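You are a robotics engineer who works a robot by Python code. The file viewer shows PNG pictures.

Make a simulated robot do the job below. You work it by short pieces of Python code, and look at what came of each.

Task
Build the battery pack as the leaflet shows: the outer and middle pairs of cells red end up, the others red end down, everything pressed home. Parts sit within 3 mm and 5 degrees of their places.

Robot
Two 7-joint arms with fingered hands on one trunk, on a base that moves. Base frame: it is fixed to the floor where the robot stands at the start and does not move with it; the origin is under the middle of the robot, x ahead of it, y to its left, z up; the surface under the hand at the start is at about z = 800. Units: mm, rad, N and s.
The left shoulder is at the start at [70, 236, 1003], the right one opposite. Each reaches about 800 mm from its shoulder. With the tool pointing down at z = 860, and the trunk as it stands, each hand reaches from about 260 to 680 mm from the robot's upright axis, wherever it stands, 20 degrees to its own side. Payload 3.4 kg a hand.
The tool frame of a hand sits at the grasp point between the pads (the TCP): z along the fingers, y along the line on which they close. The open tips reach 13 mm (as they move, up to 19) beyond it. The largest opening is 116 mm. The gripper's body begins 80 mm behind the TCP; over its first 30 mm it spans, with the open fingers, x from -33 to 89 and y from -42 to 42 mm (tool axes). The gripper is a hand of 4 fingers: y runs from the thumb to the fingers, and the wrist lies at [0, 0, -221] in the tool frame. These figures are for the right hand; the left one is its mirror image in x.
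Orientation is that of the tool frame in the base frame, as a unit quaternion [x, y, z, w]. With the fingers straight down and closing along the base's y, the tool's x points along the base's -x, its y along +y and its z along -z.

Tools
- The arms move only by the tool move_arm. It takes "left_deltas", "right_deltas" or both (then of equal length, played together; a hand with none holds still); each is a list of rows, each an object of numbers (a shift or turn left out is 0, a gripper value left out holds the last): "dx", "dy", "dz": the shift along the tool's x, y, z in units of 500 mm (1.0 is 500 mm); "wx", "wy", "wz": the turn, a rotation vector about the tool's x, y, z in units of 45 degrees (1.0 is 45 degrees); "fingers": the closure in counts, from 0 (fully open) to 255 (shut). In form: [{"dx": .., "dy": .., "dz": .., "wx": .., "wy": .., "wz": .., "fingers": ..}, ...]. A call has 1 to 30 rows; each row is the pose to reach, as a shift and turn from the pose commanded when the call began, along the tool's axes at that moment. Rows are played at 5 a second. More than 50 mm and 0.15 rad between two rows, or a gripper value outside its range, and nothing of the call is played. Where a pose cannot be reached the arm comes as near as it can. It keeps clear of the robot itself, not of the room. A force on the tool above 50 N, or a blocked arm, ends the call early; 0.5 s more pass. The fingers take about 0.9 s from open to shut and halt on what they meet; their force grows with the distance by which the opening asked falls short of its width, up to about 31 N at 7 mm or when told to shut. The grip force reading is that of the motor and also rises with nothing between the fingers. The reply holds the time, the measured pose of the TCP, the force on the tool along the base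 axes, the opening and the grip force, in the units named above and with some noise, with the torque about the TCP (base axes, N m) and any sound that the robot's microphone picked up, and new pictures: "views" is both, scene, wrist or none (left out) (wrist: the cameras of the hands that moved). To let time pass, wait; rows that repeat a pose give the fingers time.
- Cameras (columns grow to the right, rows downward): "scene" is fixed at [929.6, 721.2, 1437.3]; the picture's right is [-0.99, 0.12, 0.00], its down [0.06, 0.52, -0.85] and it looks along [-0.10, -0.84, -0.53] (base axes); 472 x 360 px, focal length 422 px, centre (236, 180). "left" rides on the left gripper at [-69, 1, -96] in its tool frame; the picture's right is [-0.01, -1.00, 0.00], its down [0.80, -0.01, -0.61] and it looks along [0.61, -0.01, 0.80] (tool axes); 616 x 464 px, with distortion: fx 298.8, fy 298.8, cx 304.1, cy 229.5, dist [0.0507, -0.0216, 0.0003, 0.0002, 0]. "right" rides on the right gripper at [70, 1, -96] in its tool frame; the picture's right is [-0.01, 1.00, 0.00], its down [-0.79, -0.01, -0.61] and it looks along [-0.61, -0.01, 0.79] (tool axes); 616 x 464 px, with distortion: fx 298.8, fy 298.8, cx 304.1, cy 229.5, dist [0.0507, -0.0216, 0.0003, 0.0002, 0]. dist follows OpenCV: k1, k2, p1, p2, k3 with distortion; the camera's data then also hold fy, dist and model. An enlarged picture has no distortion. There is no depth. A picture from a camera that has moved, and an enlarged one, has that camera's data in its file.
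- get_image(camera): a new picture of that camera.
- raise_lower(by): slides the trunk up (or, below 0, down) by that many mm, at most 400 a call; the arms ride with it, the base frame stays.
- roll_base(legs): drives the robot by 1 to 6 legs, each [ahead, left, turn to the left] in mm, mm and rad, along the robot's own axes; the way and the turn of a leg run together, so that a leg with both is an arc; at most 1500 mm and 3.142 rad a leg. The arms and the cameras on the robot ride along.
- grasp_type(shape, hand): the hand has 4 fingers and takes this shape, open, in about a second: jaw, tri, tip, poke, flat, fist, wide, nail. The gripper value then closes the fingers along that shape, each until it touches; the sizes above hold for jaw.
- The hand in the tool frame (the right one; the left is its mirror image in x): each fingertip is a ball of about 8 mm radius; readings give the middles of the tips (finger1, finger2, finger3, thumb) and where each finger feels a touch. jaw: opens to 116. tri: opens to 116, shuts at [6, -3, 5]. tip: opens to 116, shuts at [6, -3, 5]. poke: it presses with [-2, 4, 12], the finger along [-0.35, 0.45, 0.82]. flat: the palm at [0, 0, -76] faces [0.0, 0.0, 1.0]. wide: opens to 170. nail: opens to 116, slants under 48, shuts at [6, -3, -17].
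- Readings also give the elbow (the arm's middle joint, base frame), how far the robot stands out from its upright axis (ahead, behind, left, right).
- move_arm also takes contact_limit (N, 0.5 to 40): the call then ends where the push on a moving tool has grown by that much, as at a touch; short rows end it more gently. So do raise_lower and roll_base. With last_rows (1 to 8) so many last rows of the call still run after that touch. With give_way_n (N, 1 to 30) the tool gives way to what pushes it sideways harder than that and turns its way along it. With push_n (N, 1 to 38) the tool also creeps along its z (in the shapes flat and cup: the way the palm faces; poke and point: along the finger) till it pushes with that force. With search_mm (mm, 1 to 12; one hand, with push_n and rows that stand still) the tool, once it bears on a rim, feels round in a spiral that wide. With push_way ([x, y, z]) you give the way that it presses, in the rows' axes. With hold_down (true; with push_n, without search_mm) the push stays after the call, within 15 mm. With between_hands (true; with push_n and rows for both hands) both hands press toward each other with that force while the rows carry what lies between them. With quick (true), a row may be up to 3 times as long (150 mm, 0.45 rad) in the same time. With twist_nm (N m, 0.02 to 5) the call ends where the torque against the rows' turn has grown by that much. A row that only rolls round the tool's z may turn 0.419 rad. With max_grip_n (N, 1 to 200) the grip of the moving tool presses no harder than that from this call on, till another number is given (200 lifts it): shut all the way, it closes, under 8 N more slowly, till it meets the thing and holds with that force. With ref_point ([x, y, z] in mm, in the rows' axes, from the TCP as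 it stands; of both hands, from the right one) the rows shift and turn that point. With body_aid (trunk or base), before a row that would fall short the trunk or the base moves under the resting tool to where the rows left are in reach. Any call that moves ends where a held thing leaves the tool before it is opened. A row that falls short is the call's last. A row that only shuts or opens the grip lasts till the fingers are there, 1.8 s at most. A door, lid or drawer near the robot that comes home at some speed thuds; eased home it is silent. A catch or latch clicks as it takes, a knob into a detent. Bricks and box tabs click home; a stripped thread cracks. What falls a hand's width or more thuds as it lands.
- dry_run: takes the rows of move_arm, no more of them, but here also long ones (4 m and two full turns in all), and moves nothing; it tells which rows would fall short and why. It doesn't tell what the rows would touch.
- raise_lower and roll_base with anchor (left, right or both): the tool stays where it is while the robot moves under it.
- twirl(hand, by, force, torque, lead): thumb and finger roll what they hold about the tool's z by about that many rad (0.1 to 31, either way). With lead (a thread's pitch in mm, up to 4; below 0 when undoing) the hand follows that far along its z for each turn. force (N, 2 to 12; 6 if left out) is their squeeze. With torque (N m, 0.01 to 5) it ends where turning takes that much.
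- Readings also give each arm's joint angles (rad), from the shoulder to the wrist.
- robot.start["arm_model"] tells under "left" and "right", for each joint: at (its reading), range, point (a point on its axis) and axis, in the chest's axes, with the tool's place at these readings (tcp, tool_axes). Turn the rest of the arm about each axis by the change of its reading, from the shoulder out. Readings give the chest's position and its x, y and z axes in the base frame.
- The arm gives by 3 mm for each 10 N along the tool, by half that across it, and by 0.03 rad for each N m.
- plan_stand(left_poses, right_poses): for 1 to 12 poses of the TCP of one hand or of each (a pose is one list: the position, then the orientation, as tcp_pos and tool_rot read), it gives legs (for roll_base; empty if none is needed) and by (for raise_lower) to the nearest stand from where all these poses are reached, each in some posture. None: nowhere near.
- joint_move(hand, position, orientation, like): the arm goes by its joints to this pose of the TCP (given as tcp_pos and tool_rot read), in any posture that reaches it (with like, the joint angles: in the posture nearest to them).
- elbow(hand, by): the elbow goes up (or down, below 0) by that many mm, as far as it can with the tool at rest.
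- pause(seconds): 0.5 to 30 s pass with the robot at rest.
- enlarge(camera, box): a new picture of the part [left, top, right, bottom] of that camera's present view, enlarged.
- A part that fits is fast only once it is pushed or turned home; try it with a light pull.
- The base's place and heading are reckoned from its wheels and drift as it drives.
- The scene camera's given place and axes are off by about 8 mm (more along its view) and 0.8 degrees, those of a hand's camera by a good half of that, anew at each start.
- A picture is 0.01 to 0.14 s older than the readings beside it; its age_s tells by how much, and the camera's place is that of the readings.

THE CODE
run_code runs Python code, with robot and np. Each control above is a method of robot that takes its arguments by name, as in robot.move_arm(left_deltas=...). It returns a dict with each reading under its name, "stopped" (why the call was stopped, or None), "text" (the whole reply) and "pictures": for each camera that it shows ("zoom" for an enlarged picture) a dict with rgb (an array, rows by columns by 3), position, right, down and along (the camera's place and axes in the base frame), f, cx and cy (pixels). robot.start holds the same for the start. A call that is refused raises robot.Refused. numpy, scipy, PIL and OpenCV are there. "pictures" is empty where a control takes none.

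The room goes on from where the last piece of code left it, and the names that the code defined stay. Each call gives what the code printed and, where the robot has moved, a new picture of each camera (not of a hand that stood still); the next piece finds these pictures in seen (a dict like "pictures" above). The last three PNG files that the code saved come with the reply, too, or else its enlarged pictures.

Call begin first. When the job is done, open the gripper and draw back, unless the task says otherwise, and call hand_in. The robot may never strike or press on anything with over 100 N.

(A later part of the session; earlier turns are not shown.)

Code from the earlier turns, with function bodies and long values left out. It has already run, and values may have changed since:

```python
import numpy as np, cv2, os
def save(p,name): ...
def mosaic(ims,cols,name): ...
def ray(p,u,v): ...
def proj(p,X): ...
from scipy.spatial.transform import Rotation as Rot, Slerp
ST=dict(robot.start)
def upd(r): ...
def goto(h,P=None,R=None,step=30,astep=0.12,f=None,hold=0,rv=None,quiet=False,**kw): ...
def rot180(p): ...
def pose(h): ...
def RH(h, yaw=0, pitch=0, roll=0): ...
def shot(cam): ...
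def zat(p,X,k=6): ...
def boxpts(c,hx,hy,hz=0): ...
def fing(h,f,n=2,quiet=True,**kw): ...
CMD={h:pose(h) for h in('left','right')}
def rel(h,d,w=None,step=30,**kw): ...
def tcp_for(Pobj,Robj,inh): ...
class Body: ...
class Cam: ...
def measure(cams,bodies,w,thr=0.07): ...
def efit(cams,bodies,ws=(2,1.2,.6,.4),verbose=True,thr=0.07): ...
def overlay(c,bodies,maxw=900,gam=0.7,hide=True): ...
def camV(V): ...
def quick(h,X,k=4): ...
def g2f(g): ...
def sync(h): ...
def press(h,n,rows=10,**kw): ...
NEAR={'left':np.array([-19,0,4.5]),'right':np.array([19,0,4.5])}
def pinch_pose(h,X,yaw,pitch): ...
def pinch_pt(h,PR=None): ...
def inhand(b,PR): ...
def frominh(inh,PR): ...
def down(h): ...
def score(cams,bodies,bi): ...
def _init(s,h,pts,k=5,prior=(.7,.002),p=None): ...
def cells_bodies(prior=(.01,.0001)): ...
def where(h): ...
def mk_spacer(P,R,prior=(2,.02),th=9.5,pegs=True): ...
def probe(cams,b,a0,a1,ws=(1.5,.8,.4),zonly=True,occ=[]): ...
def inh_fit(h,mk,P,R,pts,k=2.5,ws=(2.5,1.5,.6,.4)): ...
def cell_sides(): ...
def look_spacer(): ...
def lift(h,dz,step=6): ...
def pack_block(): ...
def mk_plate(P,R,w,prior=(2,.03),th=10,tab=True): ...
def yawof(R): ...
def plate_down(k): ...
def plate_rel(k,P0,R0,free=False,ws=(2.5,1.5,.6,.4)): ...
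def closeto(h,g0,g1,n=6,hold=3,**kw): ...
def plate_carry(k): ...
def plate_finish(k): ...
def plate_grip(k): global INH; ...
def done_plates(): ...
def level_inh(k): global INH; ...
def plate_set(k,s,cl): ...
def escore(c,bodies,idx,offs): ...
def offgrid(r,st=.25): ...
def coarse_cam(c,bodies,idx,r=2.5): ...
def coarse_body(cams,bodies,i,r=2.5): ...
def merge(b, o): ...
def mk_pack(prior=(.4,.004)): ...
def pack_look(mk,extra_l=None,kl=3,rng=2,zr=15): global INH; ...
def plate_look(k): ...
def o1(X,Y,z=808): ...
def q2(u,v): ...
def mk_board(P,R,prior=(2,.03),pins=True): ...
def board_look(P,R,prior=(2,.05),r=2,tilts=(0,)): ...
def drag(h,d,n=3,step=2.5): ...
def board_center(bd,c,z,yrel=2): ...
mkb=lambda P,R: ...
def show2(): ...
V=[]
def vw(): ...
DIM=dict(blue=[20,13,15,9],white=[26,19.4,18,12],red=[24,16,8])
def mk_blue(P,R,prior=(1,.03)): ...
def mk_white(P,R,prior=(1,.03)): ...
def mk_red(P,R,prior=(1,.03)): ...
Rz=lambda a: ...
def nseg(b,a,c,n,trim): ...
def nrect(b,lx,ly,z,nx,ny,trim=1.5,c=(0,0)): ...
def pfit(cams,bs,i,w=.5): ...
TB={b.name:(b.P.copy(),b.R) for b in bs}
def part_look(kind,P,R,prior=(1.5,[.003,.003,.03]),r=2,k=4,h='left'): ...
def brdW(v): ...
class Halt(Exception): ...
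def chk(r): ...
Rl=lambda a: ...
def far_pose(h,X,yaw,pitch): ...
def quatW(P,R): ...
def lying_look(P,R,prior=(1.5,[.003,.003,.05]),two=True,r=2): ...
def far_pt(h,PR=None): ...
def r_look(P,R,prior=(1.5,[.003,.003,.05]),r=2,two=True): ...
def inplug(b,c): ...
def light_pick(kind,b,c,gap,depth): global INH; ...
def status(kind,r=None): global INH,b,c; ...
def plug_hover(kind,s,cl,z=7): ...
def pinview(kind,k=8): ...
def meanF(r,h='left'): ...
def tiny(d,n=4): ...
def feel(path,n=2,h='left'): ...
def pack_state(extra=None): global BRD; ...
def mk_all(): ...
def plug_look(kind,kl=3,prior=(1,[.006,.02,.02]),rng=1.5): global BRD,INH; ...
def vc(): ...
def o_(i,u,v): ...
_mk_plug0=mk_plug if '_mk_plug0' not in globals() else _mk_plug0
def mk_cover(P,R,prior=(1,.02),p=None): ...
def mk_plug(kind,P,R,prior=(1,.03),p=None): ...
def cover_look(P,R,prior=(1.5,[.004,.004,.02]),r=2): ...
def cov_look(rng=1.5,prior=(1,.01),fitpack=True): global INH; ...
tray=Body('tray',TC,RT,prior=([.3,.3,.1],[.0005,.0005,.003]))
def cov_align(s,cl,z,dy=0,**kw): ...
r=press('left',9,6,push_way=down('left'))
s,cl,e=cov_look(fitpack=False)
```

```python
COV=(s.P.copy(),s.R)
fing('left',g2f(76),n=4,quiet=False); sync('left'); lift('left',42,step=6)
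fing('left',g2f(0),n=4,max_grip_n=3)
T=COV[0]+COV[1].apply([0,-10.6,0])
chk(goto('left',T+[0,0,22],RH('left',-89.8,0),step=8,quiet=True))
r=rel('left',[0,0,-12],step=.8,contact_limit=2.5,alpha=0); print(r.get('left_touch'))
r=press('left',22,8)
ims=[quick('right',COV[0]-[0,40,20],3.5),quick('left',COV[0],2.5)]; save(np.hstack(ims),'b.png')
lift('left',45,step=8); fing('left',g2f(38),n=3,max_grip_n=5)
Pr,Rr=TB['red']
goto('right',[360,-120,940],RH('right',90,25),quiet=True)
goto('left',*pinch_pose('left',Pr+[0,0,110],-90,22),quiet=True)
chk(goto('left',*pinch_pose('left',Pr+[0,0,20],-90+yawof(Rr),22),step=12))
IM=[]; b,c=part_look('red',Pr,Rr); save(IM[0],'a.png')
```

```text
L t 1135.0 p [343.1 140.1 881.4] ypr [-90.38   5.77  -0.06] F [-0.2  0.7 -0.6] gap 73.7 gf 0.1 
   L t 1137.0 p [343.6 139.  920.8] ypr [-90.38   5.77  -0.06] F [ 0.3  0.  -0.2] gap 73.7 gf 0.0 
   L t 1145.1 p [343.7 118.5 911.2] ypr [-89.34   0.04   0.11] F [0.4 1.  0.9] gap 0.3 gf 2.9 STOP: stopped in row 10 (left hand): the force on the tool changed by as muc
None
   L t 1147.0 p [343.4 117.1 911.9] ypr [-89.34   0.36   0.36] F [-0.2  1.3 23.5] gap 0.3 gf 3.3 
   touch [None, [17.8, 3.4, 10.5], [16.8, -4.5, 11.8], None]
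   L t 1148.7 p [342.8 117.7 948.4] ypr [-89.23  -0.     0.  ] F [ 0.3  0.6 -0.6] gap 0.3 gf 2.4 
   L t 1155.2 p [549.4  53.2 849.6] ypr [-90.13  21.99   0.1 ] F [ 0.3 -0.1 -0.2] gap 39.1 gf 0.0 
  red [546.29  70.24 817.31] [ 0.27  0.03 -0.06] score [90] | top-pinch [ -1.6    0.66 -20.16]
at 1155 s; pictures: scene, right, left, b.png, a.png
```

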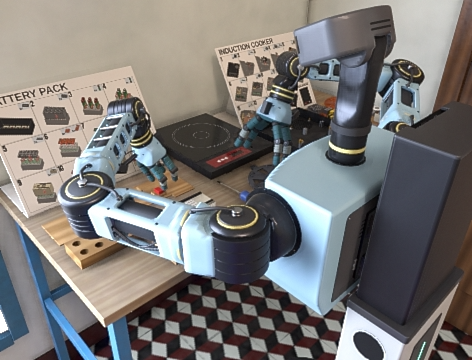

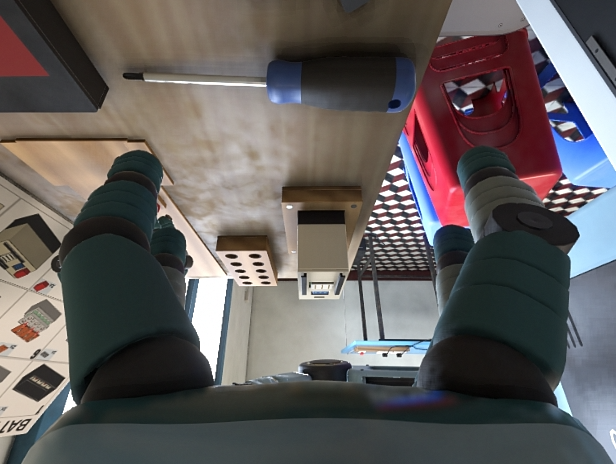

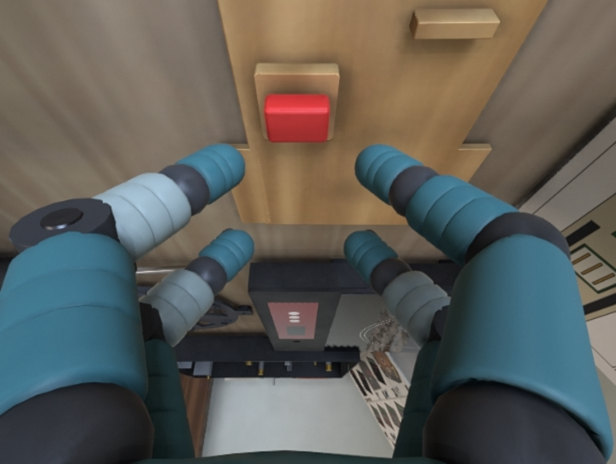

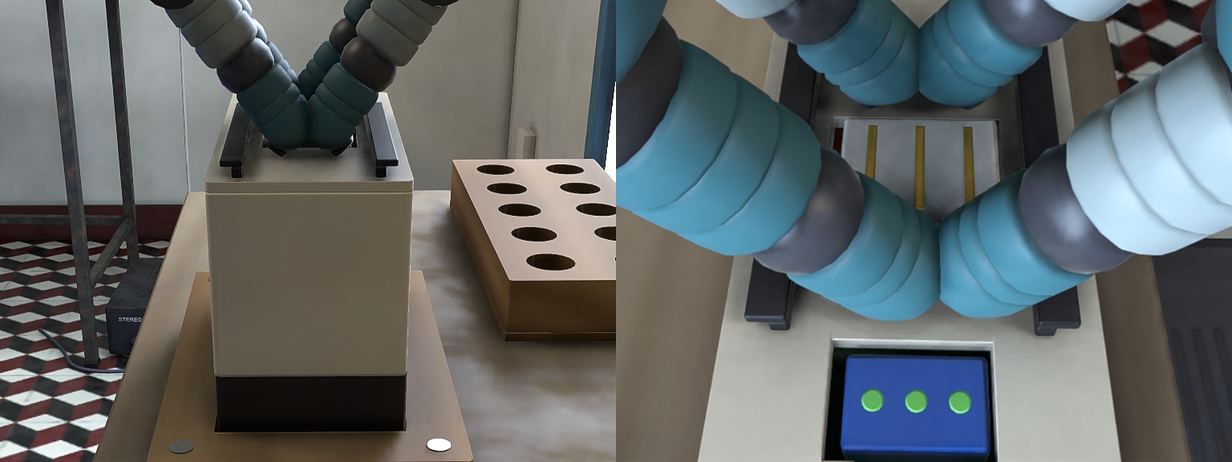

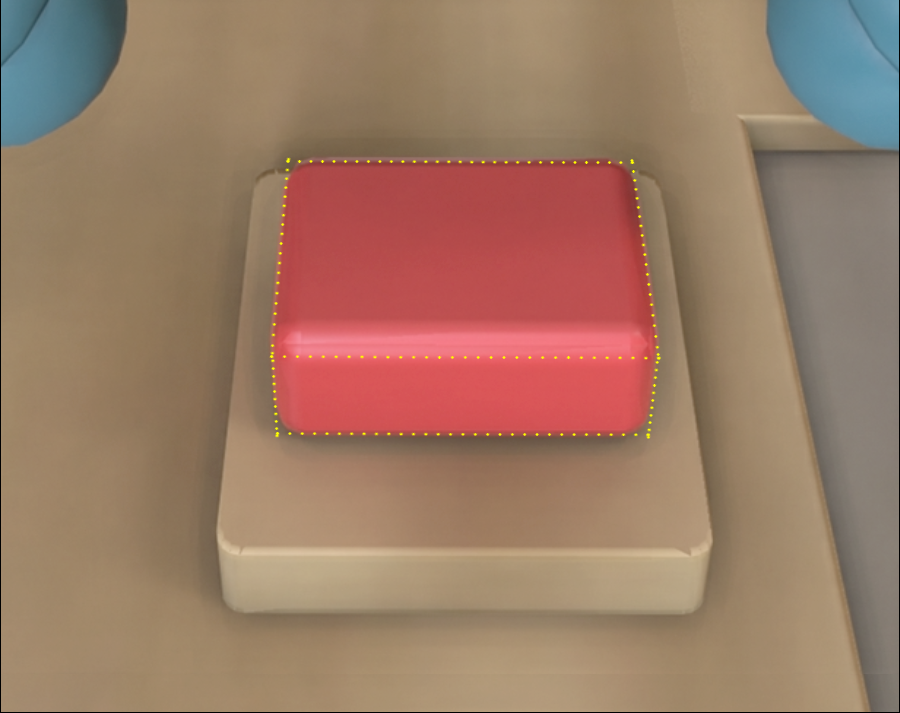

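```python
DIM['red']=[24,16,8]
d=b.P-pinch_pt('left',(c.P0,c.R0))
chk(rel('left',[d[0],d[1],d[2]+3],step=3,alpha=0,quiet=True,contact_limit=2.5))
IM=[]; b,c=part_look('red',b.P,b.R); d=b.P-pinch_pt('left',(c.P0,c.R0))
r=rel('left',[d[0]*.8,d[1]*.8,d[2]-5],step=.7,contact_limit=1.8,alpha=0); print(r.get('left_touch'))
IM=[]; b,c=part_look('red',b.P,b.R); d=b.P-pinch_pt('left',(c.P0,c.R0)); h0=d[2]
rel('left',[d[0]*.8,d[1]*.8,2.0],step=1,alpha=0,quiet=True,hold=1)
b,c=part_look('red',b.P,b.R); show2()
```

```text
red [546.7   69.17 816.94] [ 0.28  0.04 -0.1 ] score [93] | top-pinch [-0.18  0.67 -4.28]
   L t 1160.0 p [545.8  54.4 825.1] ypr [-90.13  21.99   0.1 ] F [ 0.7 -0.   2.3] gap 36.4 gf 0.1 STOP: stopped in row 14 (left hand): the force on the tool changed by as muc
[None, None, None, [-23.1, -28.9, 14.7]]
  red [547.19  69.39 816.74] [ 0.22  0.04 -0.15] score [93] | top-pinch [ 0.19 -0.51  3.19]
  red [546.64  69.95 817.95] [ 0.27  0.05 -0.19] score [92] | top-pinch [0.01 0.22 1.6 ]
at 1161 s; pictures: scene, left, a.png
```

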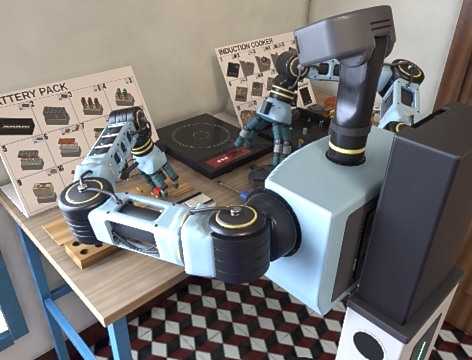

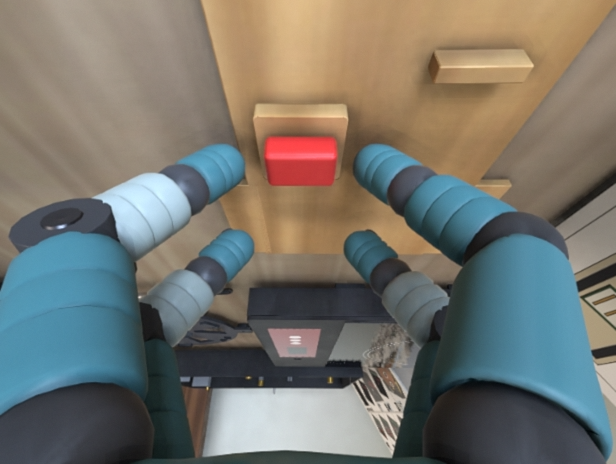

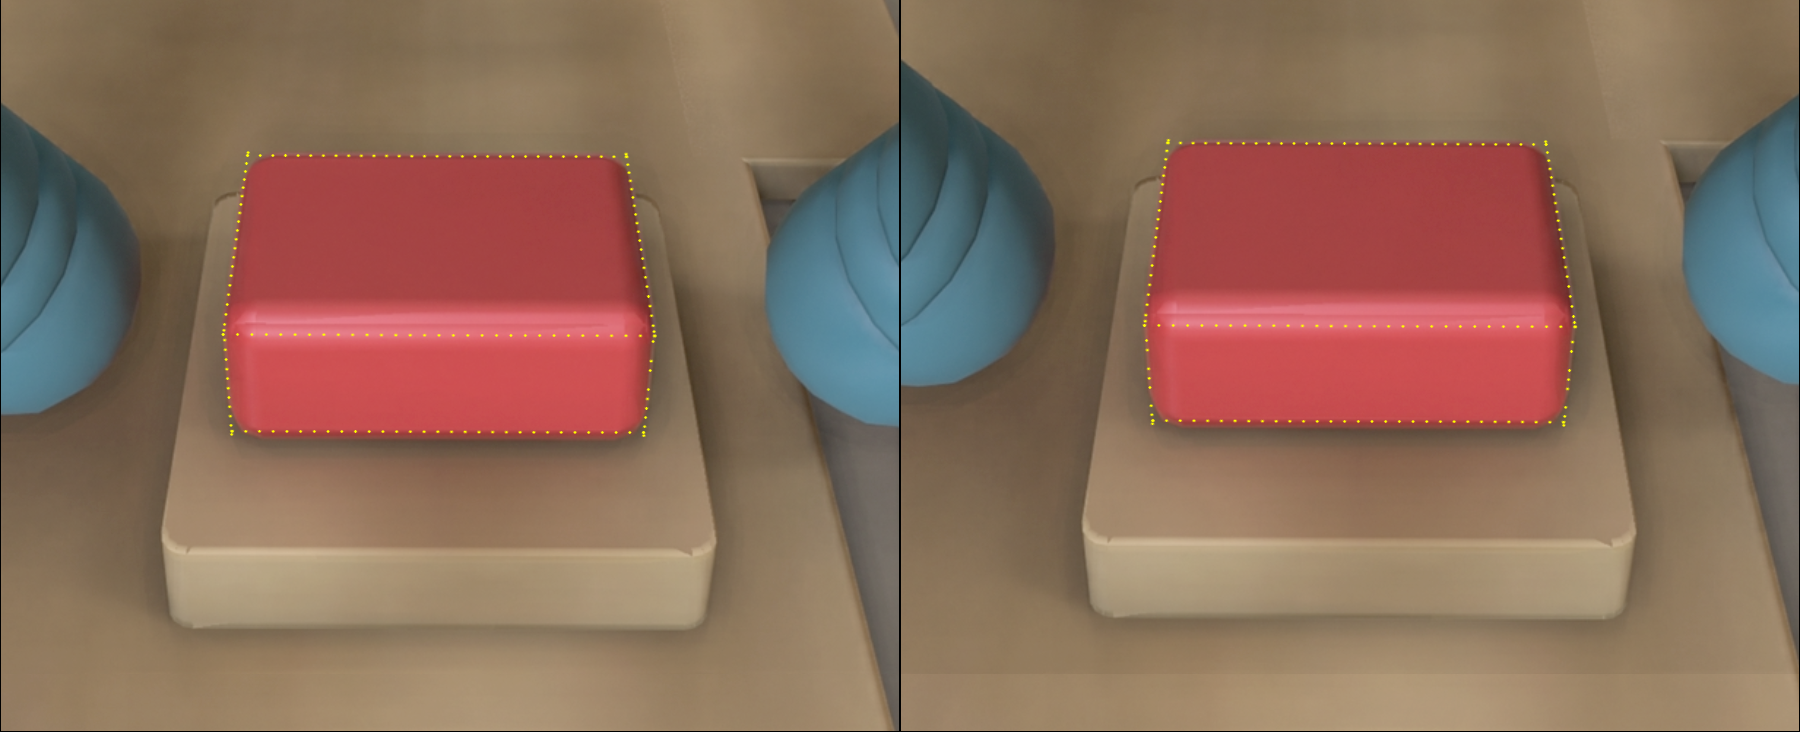

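```python
fing('left',g2f(28),n=2,max_grip_n=4)
r=fing('left',g2f(19),n=3,quiet=False); print(r.get('left_touch'),r['left_fingertips'])
IM=[]; b,c=part_look('red',b.P,b.R,prior=(1,[.004,.02,.02]),r=1.5); print(inplug(b,c)); INH=inhand(b,c.tcp())
r=rel('left',[0,0,2.5],step=.6,alpha=0,contact_limit=2.5); P,R=b.P+[0,0,2],b.R
for k in range(3):
    if k: IM.pop()
    b,c=part_look('red',P,R,prior=(1,[.004,.02,.02]),r=2); P,R=b.P,b.R; INH=inhand(b,c.tcp())
    if k<2: r=upd(robot.pause(seconds=3))
    print('   ',inplug(b,c),r['left_finger_force'],r.get('left_touch'))
show2()
```

```text
L t 1163.2 p [548.   52.7 827. ] ypr [-90.21  22.07  -0.03] F [ 0.  -0.1  0. ] gap 22.2 gf 4.3 
[[-19.0, 11.0, 3.8], None, None, [-18.7, -12.7, 3.8]] [[-18.7, 16.7, 3.1], [18.9, 14.2, 2.8], [19.3, -14.0, 2.6], [-18.2, -19.1, 3.4]]
  red [547.    70.34 818.42] [ 0.67  0.46 -0.28] score [71] | top-pinch [0.27 0.53 1.97]
[-0.26 -0.51 -1.97]
   L t 1164.4 p [546.   52.7 829.5] ypr [-90.21  22.07  -0.03] F [0.6 0.3 0.5] gap 21.6 gf 4.4 
  red [546.73  71.6  819.96] [ 0.12  0.08 -0.22] score [69] | top-pinch [0.02 1.85 2.9 ]
    [-0.02 -1.84 -2.91] 3.9 [[-20.1, 11.0, 3.8], None, None, [-18.3, -12.4, 4.3]]
  red [547.03  71.5  819.78] [ 0.11  0.15 -0.19] score [68] | top-pinch [0.15 1.5  2.62]
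    [-0.15 -1.5  -2.63] 3.6 [[-18.6, 11.1, 4.1], None, None, [-17.9, -12.7, 4.1]]
  red [547.02  71.73 819.96] [ 0.11  0.23 -0.17] score [69] | top-pinch [0.14 1.74 2.8 ]
    [-0.14 -1.73 -2.81] 3.6 [[-18.6, 11.1, 4.1], None, None, [-17.9, -12.7, 4.1]]
at 1170 s; pictures: scene, left, a.png
```

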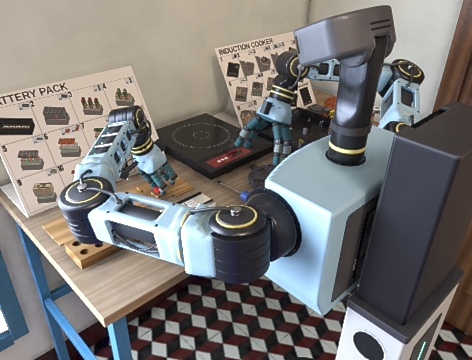

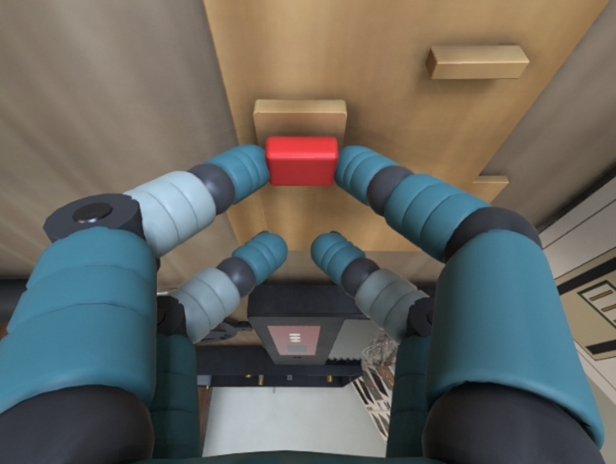

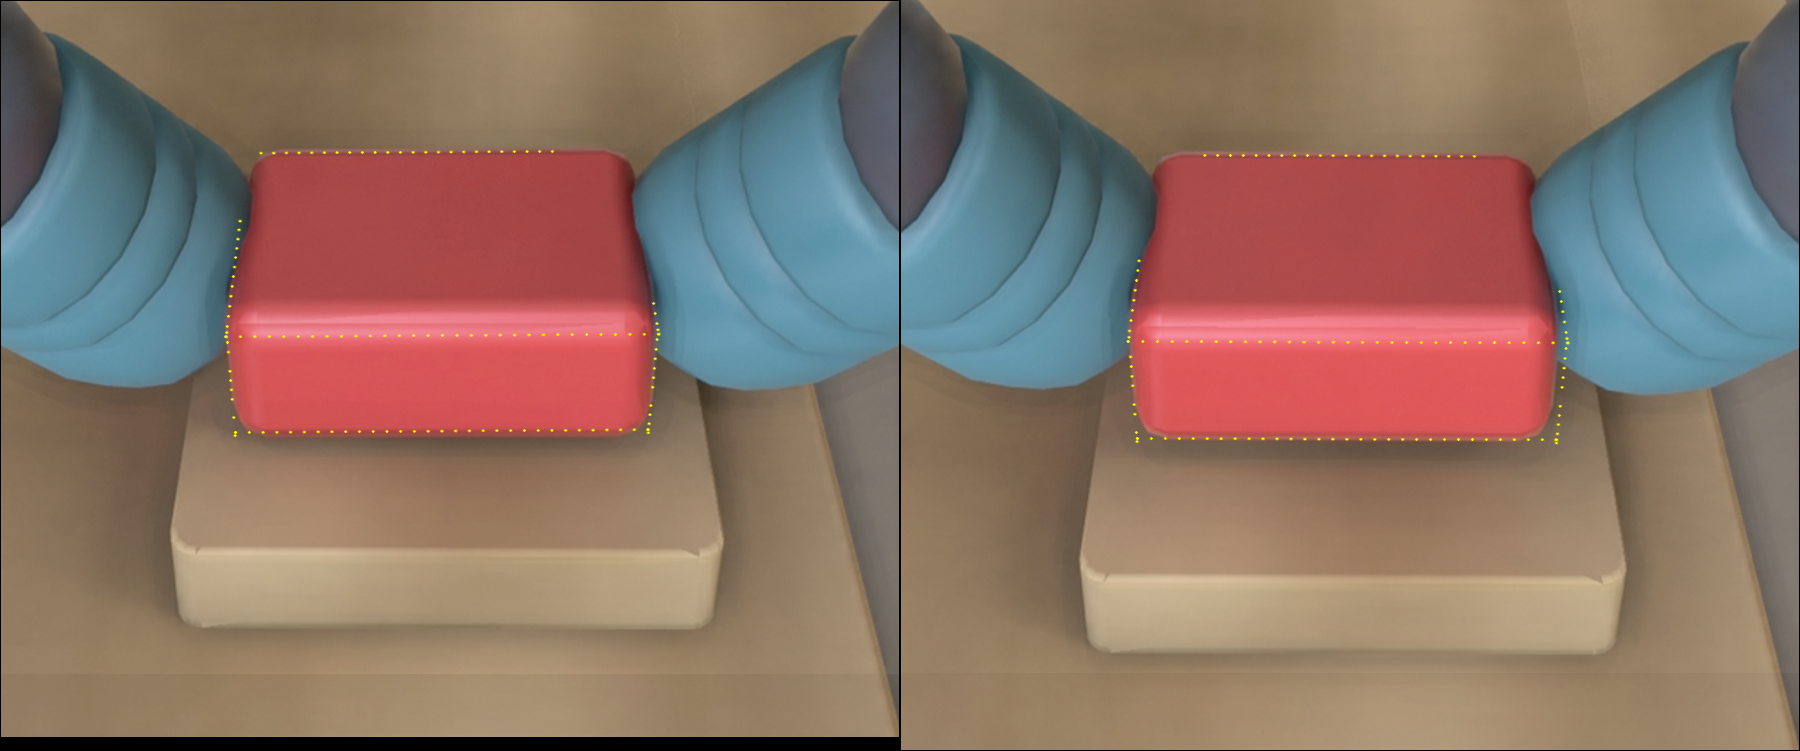

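```python
Rin=Rot.from_euler('ZYX',[-90.,0,-180+22.05],degrees=True); INH=(NEAR['left']-Rin.apply([-.15,-.7,-2.0]),Rin); print(frominh(INH,pose('left'))[1].as_euler('ZYX',degrees=True))
def redpic(): return quick('left',pinch_pt('left')-[0,0,3],5)
ims=[redpic()]
chk(rel('left',[0,0,10],step=.9,alpha=0,contact_limit=2.5)); ims.append(redpic())
chk(rel('left',[-90,0,0],step=8,quiet=True)); chk(rel('left',[0,0,-4],step=2,quiet=True))
goto('right',[440,-75,860],RH('right',90,40),quiet=True)
upd(robot.pause(seconds=3)); ims.append(redpic()); print(ST['left_touch'])
ims.append(quick('right',pinch_pt('left')-[0,0,5],6)); mosaic(ims,2,'a.png')
```

```text
[-0.23  0.03 -0.02]
   L t 1173.1 p [547.3  53.4 839.2] ypr [-90.21  22.07  -0.03] F [-0.3 -1.   0. ] gap 21.5 gf 4.0 
[[-18.3, 11.3, 3.9], None, None, [-18.0, -13.2, 3.8]]
at 1181 s; pictures: scene, right, left, a.png
```

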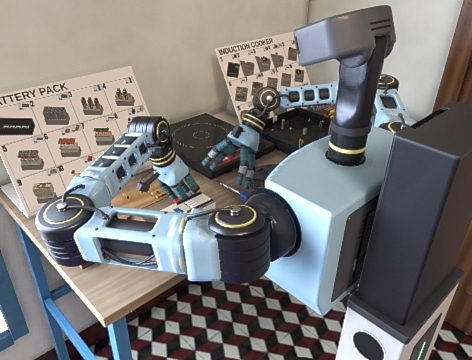

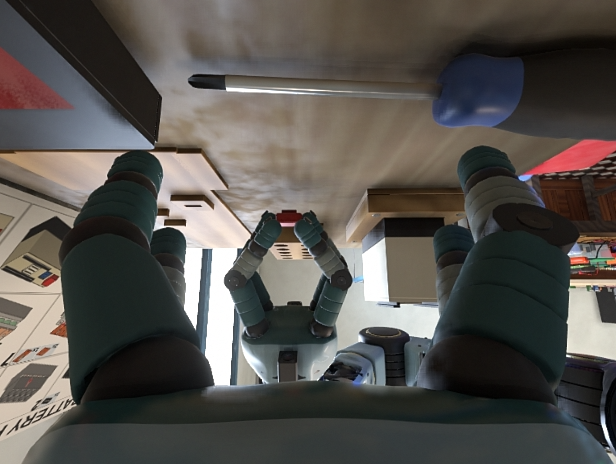

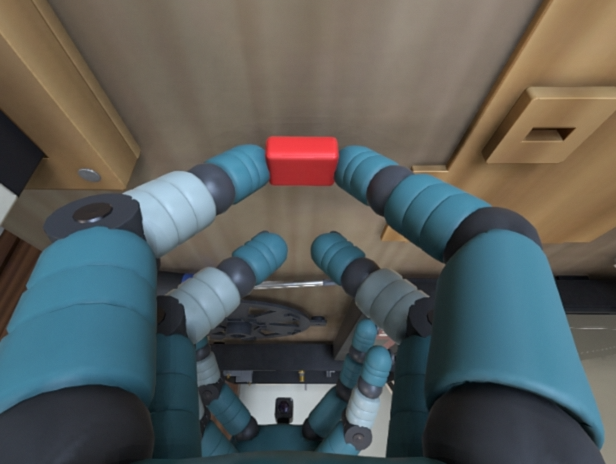

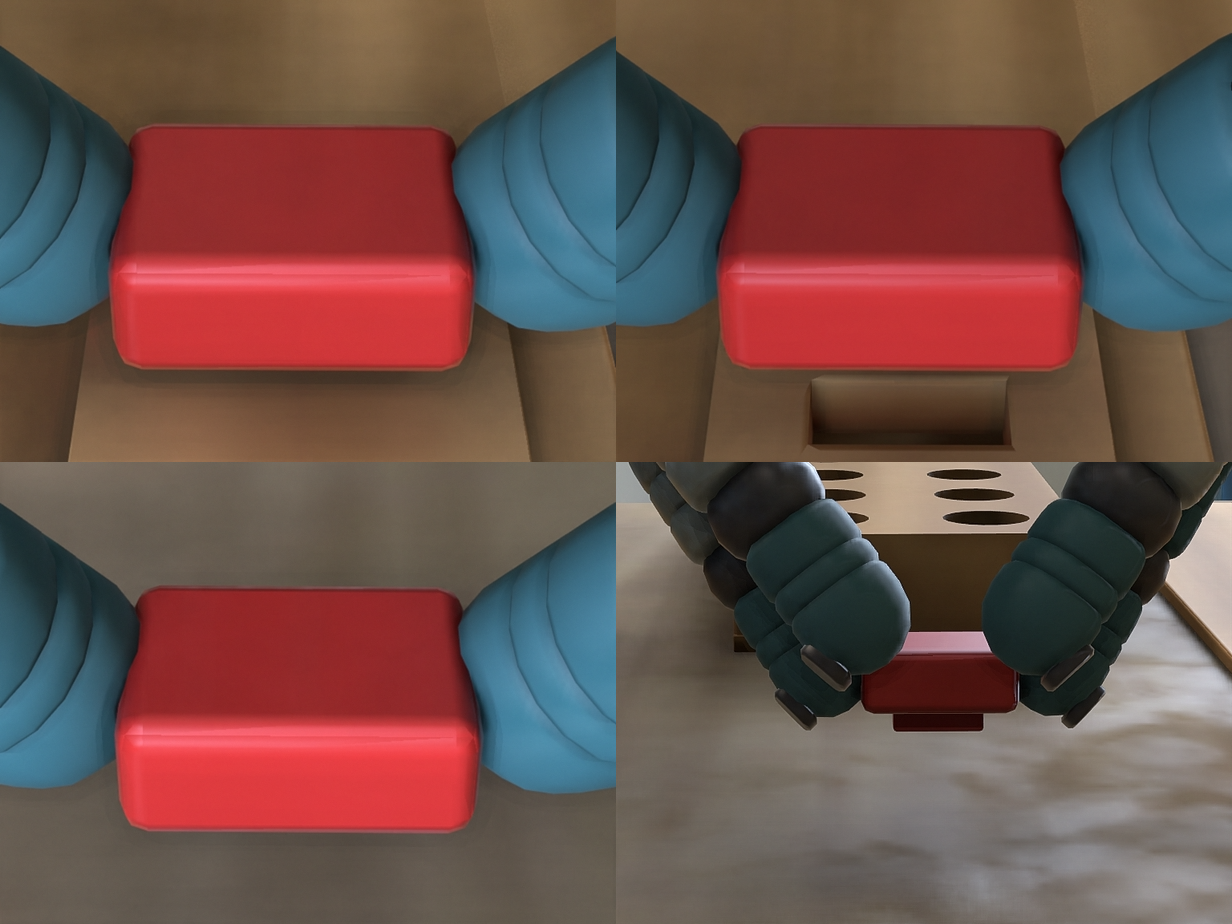

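```python
zc=shot('right')['position'][2]; print(zc)
chk(rel('left',[0,0,zc+9-pinch_pt('left')[2]],step=6,quiet=True))
p=shot('right'); X=pinch_pt('left',pose('left')); q=zat(p,X-[0,0,5],8); im=cv2.resize((255*(q['rgb']/255.)**.6).astype(np.uint8),None,fx=2,fy=2,interpolation=cv2.INTER_CUBIC)
for k in range(-14,5):
    a,b_=proj(q,np.array([X+[-1,0,k],X+[1+(k%5==0),0,k]]))*2; cv2.line(im,tuple(a.astype(int)),tuple(b_.astype(int)),(255,255,0),1)
save(rot180(im),'a.png'); print(X,p['position'],np.linalg.norm(np.subtract(*proj(q,np.array([X,X+[0,0,1]]))))*2)
```

```text
891.181605756033
[456.2   68.85 900.37] [ 443.26 -194.08  891.08] 19.474817736475966
at 1184 s; pictures: scene, left, a.png
```

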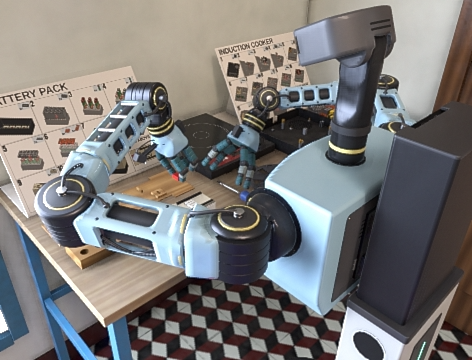

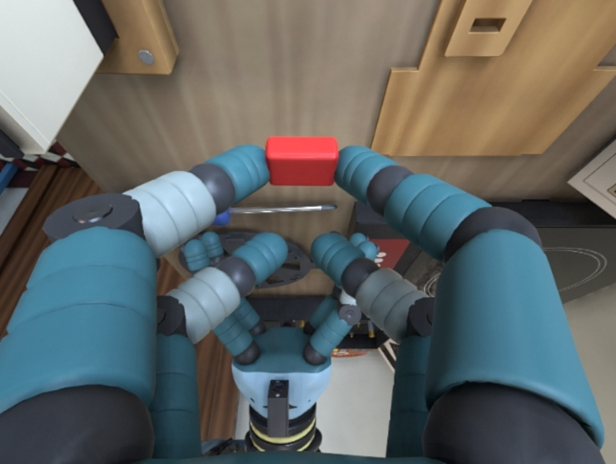

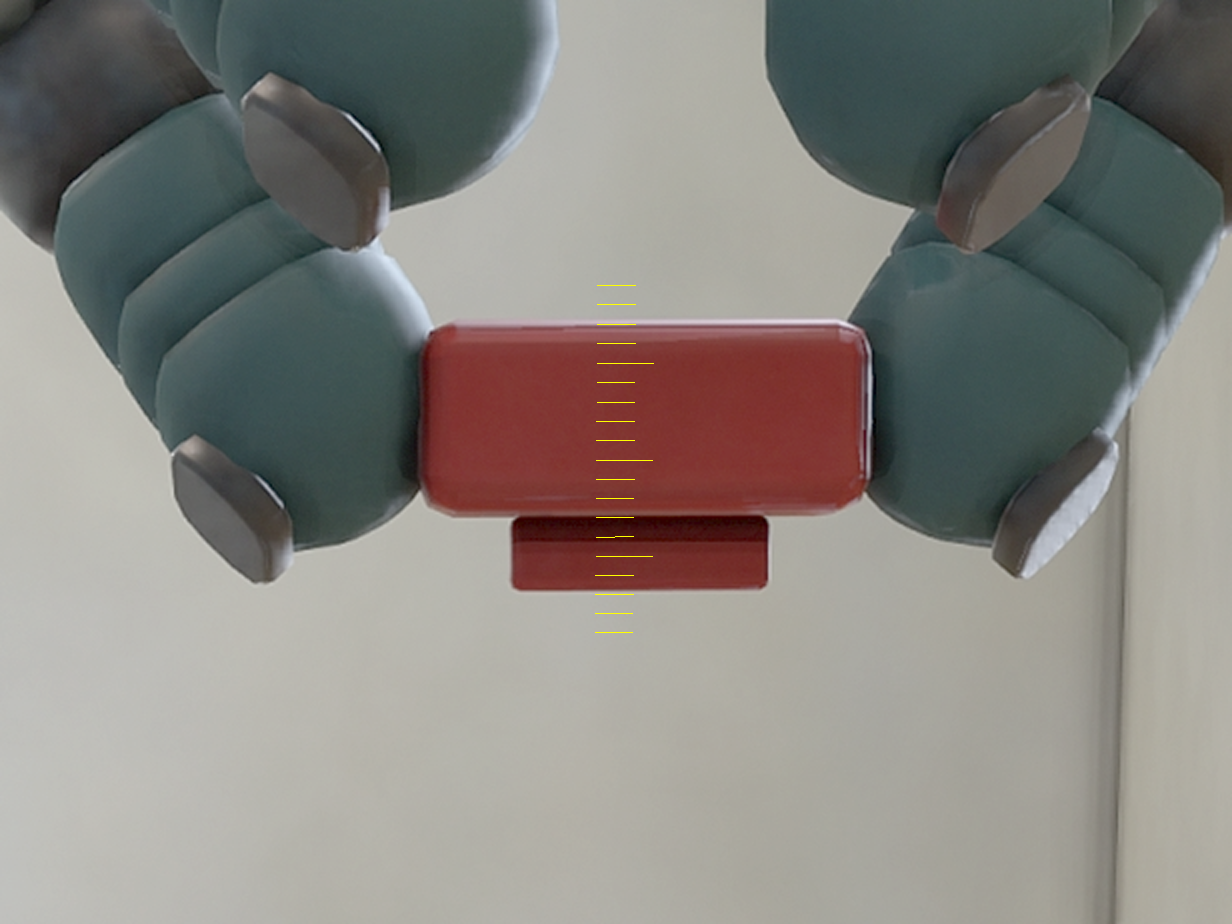

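```python
class RBox(Body):
    def __init__(s,name,P,R,prior,boxes):
        Body.__init__(s,name,P,R,prior); s.boxes=boxes
        for c,hs,r in boxes: s.occ.append(('box',np.array(c,float),np.array(hs,float)-r*.3))
    def local(s,cam):
        o=s.R.inv().apply(cam-s.P); pts=[s.pts]; tan=[s.tan]; segs=list(s.segs)
        for c,hs,r in s.boxes:
            c=np.array(c,float); hi=np.array(hs,float)-r
            for ax in range(3):
                i,j=[k for k in range(3) if k!=ax]
                for a in(1,-1):
                    for b_ in(1,-1):
                        e=c.copy(); e[i]+=a*hi[i]; e[j]+=b_*hi[j]; d=(o-e)[[i,j]]; D=np.linalg.norm(d); a0=np.arctan2(d[1],d[0]); da=np.arccos(r/D)
                        for an in(a0+da,a0-da):
                            n=np.array([np.cos(an),np.sin(an)])
                            if n[0]*a>0 and n[1]*b_>0:
                                p=e.copy(); p[[i,j]]+=r*n; t=np.eye(3)[ax]; L=hi[ax]-.3; k=max(3,int(2*L/.8))
                                pts.append(p+np.outer(np.linspace(-L,L,k),t)); tan.append(np.tile(t,(k,1))); segs.append(np.array([p-L*t,p+L*t]))
        return np.concatenate(pts),np.concatenate(tan),segs
def mk_red2(P,R,prior=(1,.03),dims=(24,16,10,1.5)):
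    return RBox('red',P,R,prior,[((0,0,-dims[2]/2),(dims[0]/2,dims[1]/2,dims[2]/2),dims[3]),((0,0,-dims[2]-2),(7,2.5,2),.4)])
def mk_plug(kind,P,R,prior=(1,.03),p=None):
    return mk_cover(P,R,prior,p) if kind=='cover' else mk_red2(P,R,prior) if kind=='red' else _mk_plug0(kind,P,R,prior,p)
for c in V: c.prior=(.05,.0002)
for dims in((24,16,10,1.5),(24,16,9.5,1.5),(24,15.5,10,1.5),(24,16,10,2.0)):
    rb=mk_red2([547,70.5,819],Rz(.2),(2,[.001,.001,.02]),dims); D0=[c.D.copy() for c in V]
    coarse_body(V,[rb],0,2); st=efit(V,[rb],ws=(1,.6,.4),verbose=False); v=np.array(st[('left','red')]); print(dims,rb.P,len(v),np.mean(np.abs(v)<.12),np.median(np.abs(v)))
    for c,d in zip(V,D0): c.D=d
rb=mk_red2([547,70.5,819],Rz(.2),(2,[.001,.001,.02])); coarse_body(V,[rb],0,2); efit(V,[rb],ws=(1,.6,.4),verbose=False); RED0=(rb.P.copy(),rb.R)
mosaic([rot180(overlay(c,[rb],1800))[::-1,::-1] for c in V[:1]],1,'a.png'); save(overlay(V[2],[rb],1400),'b.png')
```

```text
(24, 16, 10, 1.5) [547.45  69.2  817.7 ] 299 0.6354515050167224 0.06738952143456836
(24, 16, 9.5, 1.5) [547.25  69.65 818.2 ] 293 0.5597269624573379 0.09045636736374667
(24, 15.5, 10, 1.5) [547.25  69.76 818.44] 282 0.624113475177305 0.08875310458425456
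(24, 16, 10, 2.0) [547.26  69.73 818.48] 294 0.6054421768707483 0.06039380129516252
at 1184 s; pictures: a.png, b.png
```

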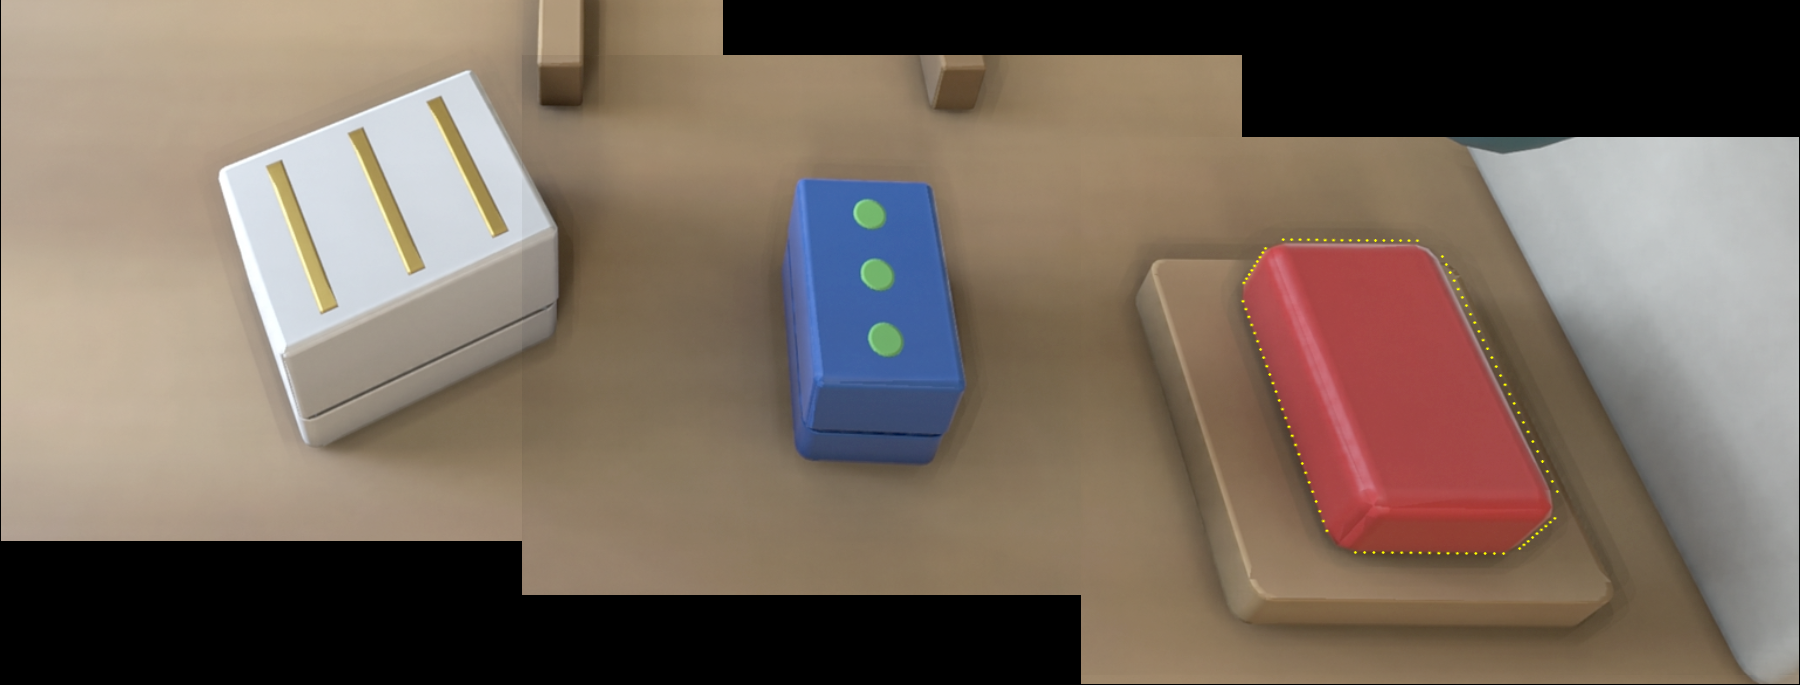

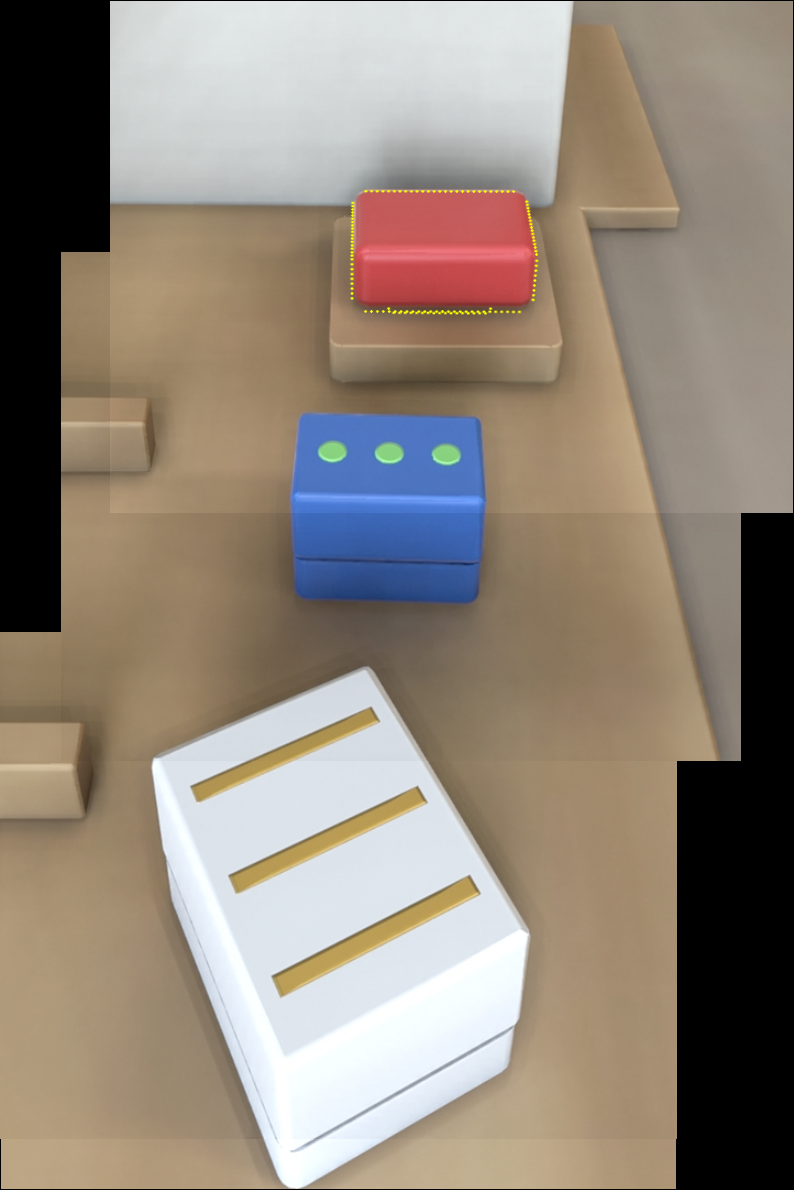

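```python
from scipy.optimize import least_squares
def rfit(dims,P,w):
    rb=RBox('red',P,Rz(.25),(2,.01),[((0,0,-dims[2]/2),np.array(dims[:3])/2,dims[3])]); M=measure(V,[rb],w,0.1)
    def sd(x):
        out=[]
        for m in M:
            p=V[m['ci']].pic(m['pi']); o=p['position']; d=np.array([ray(p,u,v)[1] for u,v in m['e']]); X=rb.W(m['m']); t=((X-o)*d).sum(1)
            T=t[:,None]+np.linspace(-3,3,25)[None]; Y=o+T[...,None]*d[:,None]
            L=Rz(x[6]).inv().apply((Y-x[:3]).reshape(-1,3)).reshape(Y.shape)+[0,0,x[5]/2]; qq=np.abs(L)-(x[3:6]/2-x[7])
            out.append((np.linalg.norm(np.maximum(qq,0),axis=2)+np.minimum(qq.max(2),0)-x[7]).min(1))
        return np.r_[np.concatenate(out),(x[7]-1.5)*5]
    s=least_squares(sd,np.r_[P,dims[:3],.25,dims[3]],loss='cauchy',f_scale=.08); return s.x,np.median(np.abs(s.fun)),len(s.fun)
x=np.r_[547.3,70,818.3,23.5,15.3,9,.25,1.5]
for w in(.9,.5,.35):
    x,md,n=rfit([*x[3:6],x[7]],x[:3],w); print(x,md,n)
```

```text
[547.33  69.69 818.13  23.63  15.12   9.19   0.14   1.16] 0.06361084491032876 265
[547.37  69.63 818.15  23.79  15.31   9.43   0.27   1.5 ] 0.07665867496226242 282
[547.4   69.57 818.14  23.8   15.22   9.47   0.31   1.5 ] 0.03681065705083386 230
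at 1184 s; pictures: none, as the robot has not moved
```

```python
def mk_red2(P,R,prior=(1,.03),dims=(23.8,15.2,9.5,1.5)):
    return RBox('red',P,R,prior,[((0,0,-dims[2]/2),(dims[0]/2,dims[1]/2,dims[2]/2),dims[3]),((0,0,-dims[2]-1.95),(6.8,2.3,1.95),.4)])
DIM['red']=[24,15.2,13.4]
INH=(NEAR['left']-Rin.apply([-.15,-.7,-3.0]),Rin)
chk(rel('left',[0,0,-62],step=8,quiet=True))
Pt,Rt=tcp_for([547.4,69.6,818.15+13],Rz(.25),INH)
chk(goto('left',[Pt[0],Pt[1],CMD['left'][0][2]],Rt,step=8,quiet=True)); chk(goto('left',Pt,Rt,step=3,quiet=True,contact_limit=2.5))
goto('right',[530,-75,890],RH('right',90,30),quiet=True)
HLD=[np.array([547.4,69.6,808.6]),Rz(.25)]
def hold_look(free=False):
    global INH
    cl=Cam('left',boxpts(HLD[0]+[0,0,6],17,17,14),4,prior=(.6,.002)); cr=Cam('right',boxpts(HLD[0]+[0,0,6],18,17,16),6,prior=(.8,.002))
    hb=Body('hold',*HLD,prior=(.4,[.001,.001,.01])); hb.rect(14.6,5.6,0,step=.7,trim=.6); hb.box(29.6,29.6,-5.3,0,vert=False,step=1,trim=2)
    P,R=frominh(INH,(cl.P0,cl.R0)); s=mk_red2(P,R,(1,[.004,.02,.02])); bs=[hb,s]
    for c in(cl,cr): coarse_cam(c,bs,[0])
    s.P,s.R=frominh(INH,cl.tcp()); coarse_body([cl,cr],bs,1,1.5); efit([cl,cr],bs,ws=(.8,.6,.4),verbose=False); INH=inhand(s,cl.tcp()); HLD[:]=[hb.P.copy(),hb.R]
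    e=hb.R.inv().apply(s.W([0,0,-13.4])-hb.P); print(' scores',score([cl,cr],bs,0),score([cl,cr],bs,1),hb.P,'stem tip vs slot',e,(hb.R.inv()*s.R).as_euler('ZYX',degrees=True),'pinch',inplug(s,cl))
    IM[:]=[overlay(cl,bs,1000),overlay(cr,bs,1000)]; return s,cl,e
s,cl,e=hold_look(); show2()
```

```text
scores [119, 146] [59, 52] [547.06  69.64 808.87] stem tip vs slot [1.08 0.75 8.24] [ 0.8  -0.06  0.04] pinch [-0.25 -1.11 -2.93]
at 1192 s; pictures: scene, right, left, a.png
```

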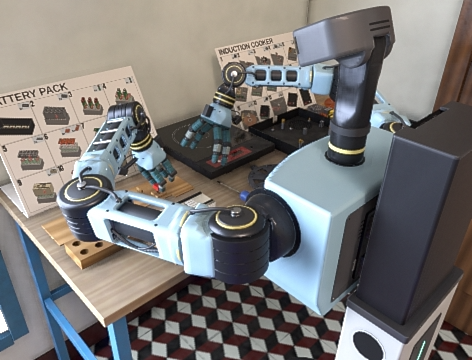

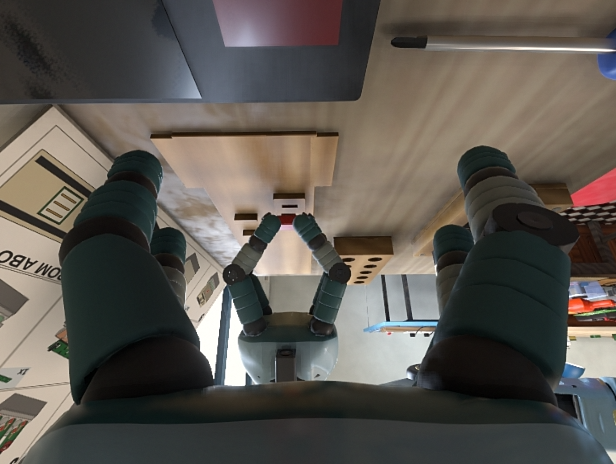

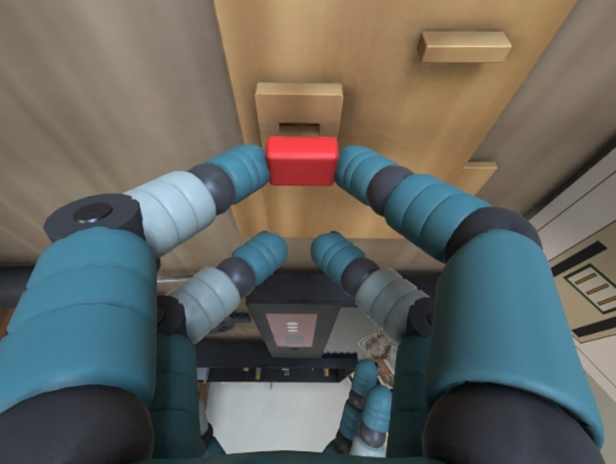

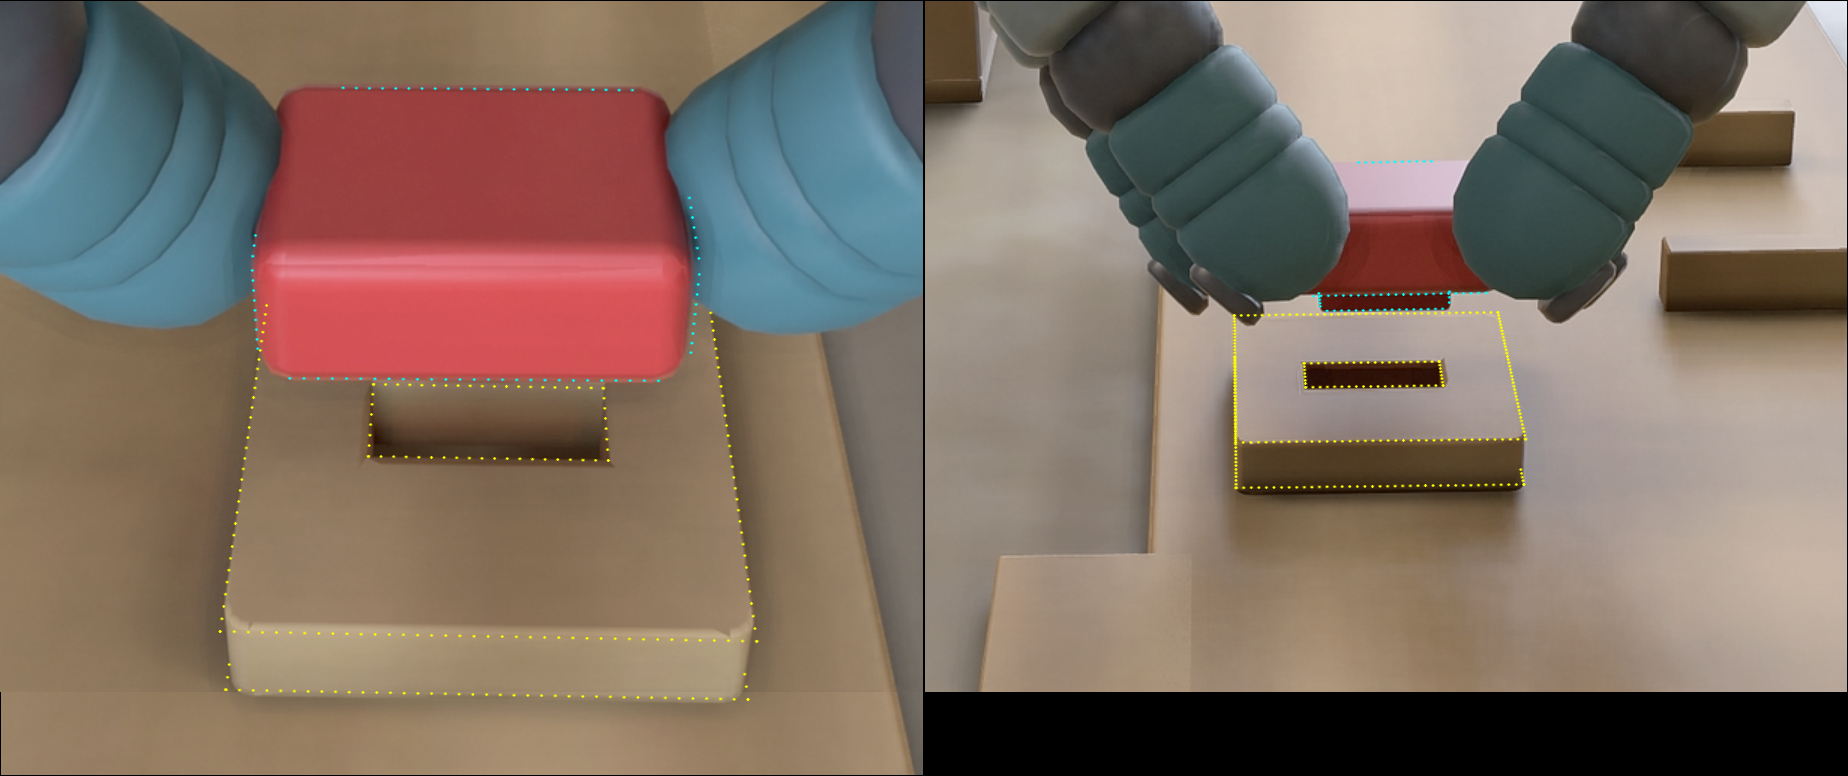

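```python
def mk_red2(P,R,prior=(1,.03),dims=(23.5,15.1,9.45,1.5)):
    return RBox('red',P,R,prior,[((0,0,-dims[2]/2),(dims[0]/2,dims[1]/2,dims[2]/2),dims[3]),((0,0,-dims[2]-1.95),(6.8,2.3,1.95),.4)])
for it in range(3):
    chk(rel('left',[-e[0],-e[1],-(e[2]-1.8)],w=[0,0,-yawof(HLD[1].inv()*s.R)*.7],step=2,alpha=0,quiet=True,contact_limit=2)); s,cl,e=hold_look()
    if np.abs(e[:2]).max()<.3: break
r=rel('left',[-e[0]*.6,-e[1]*.6,-e[2]-4],step=.6,alpha=0,contact_limit=1.6); s,cl,e=hold_look(); show2()
```

```text
scores [65, 81] [60, 41] [546.96  69.49 808.94] stem tip vs slot [0.25 0.49 1.57] [ 0.51 -0.36 -0.04] pinch [-0.39 -1.63 -3.33]
 scores [96, 93] [52, 41] [546.78  69.79 809.11] stem tip vs slot [ 0.45 -1.05  1.61] [ 0.04 -0.47 -0.28] pinch [-0.43 -1.25 -2.85]
 scores [94, 91] [58, 30] [546.85  69.7  809.05] stem tip vs slot [ 0.06 -0.01  2.51] [ 0.   -0.54 -0.29] pinch [-0.35 -1.79 -3.5 ]
   L t 1197.7 p [545.5  53.8 828.3] ypr [-90.72  22.32   0.1 ] F [ 0.  -0.1  0.3] gap 21.5 gf 4.0 STOP: stopped in row 11 (left hand): the force on the tool changed by as muc
 scores [57, 41] [60, 28] [546.75  69.71 809.05] stem tip vs slot [-0.48  0.94 -3.4 ] [-0.57 -0.19 -0.31] pinch [-0.42 -1.65 -3.45]
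at 1198 s; pictures: scene, left, a.png
```

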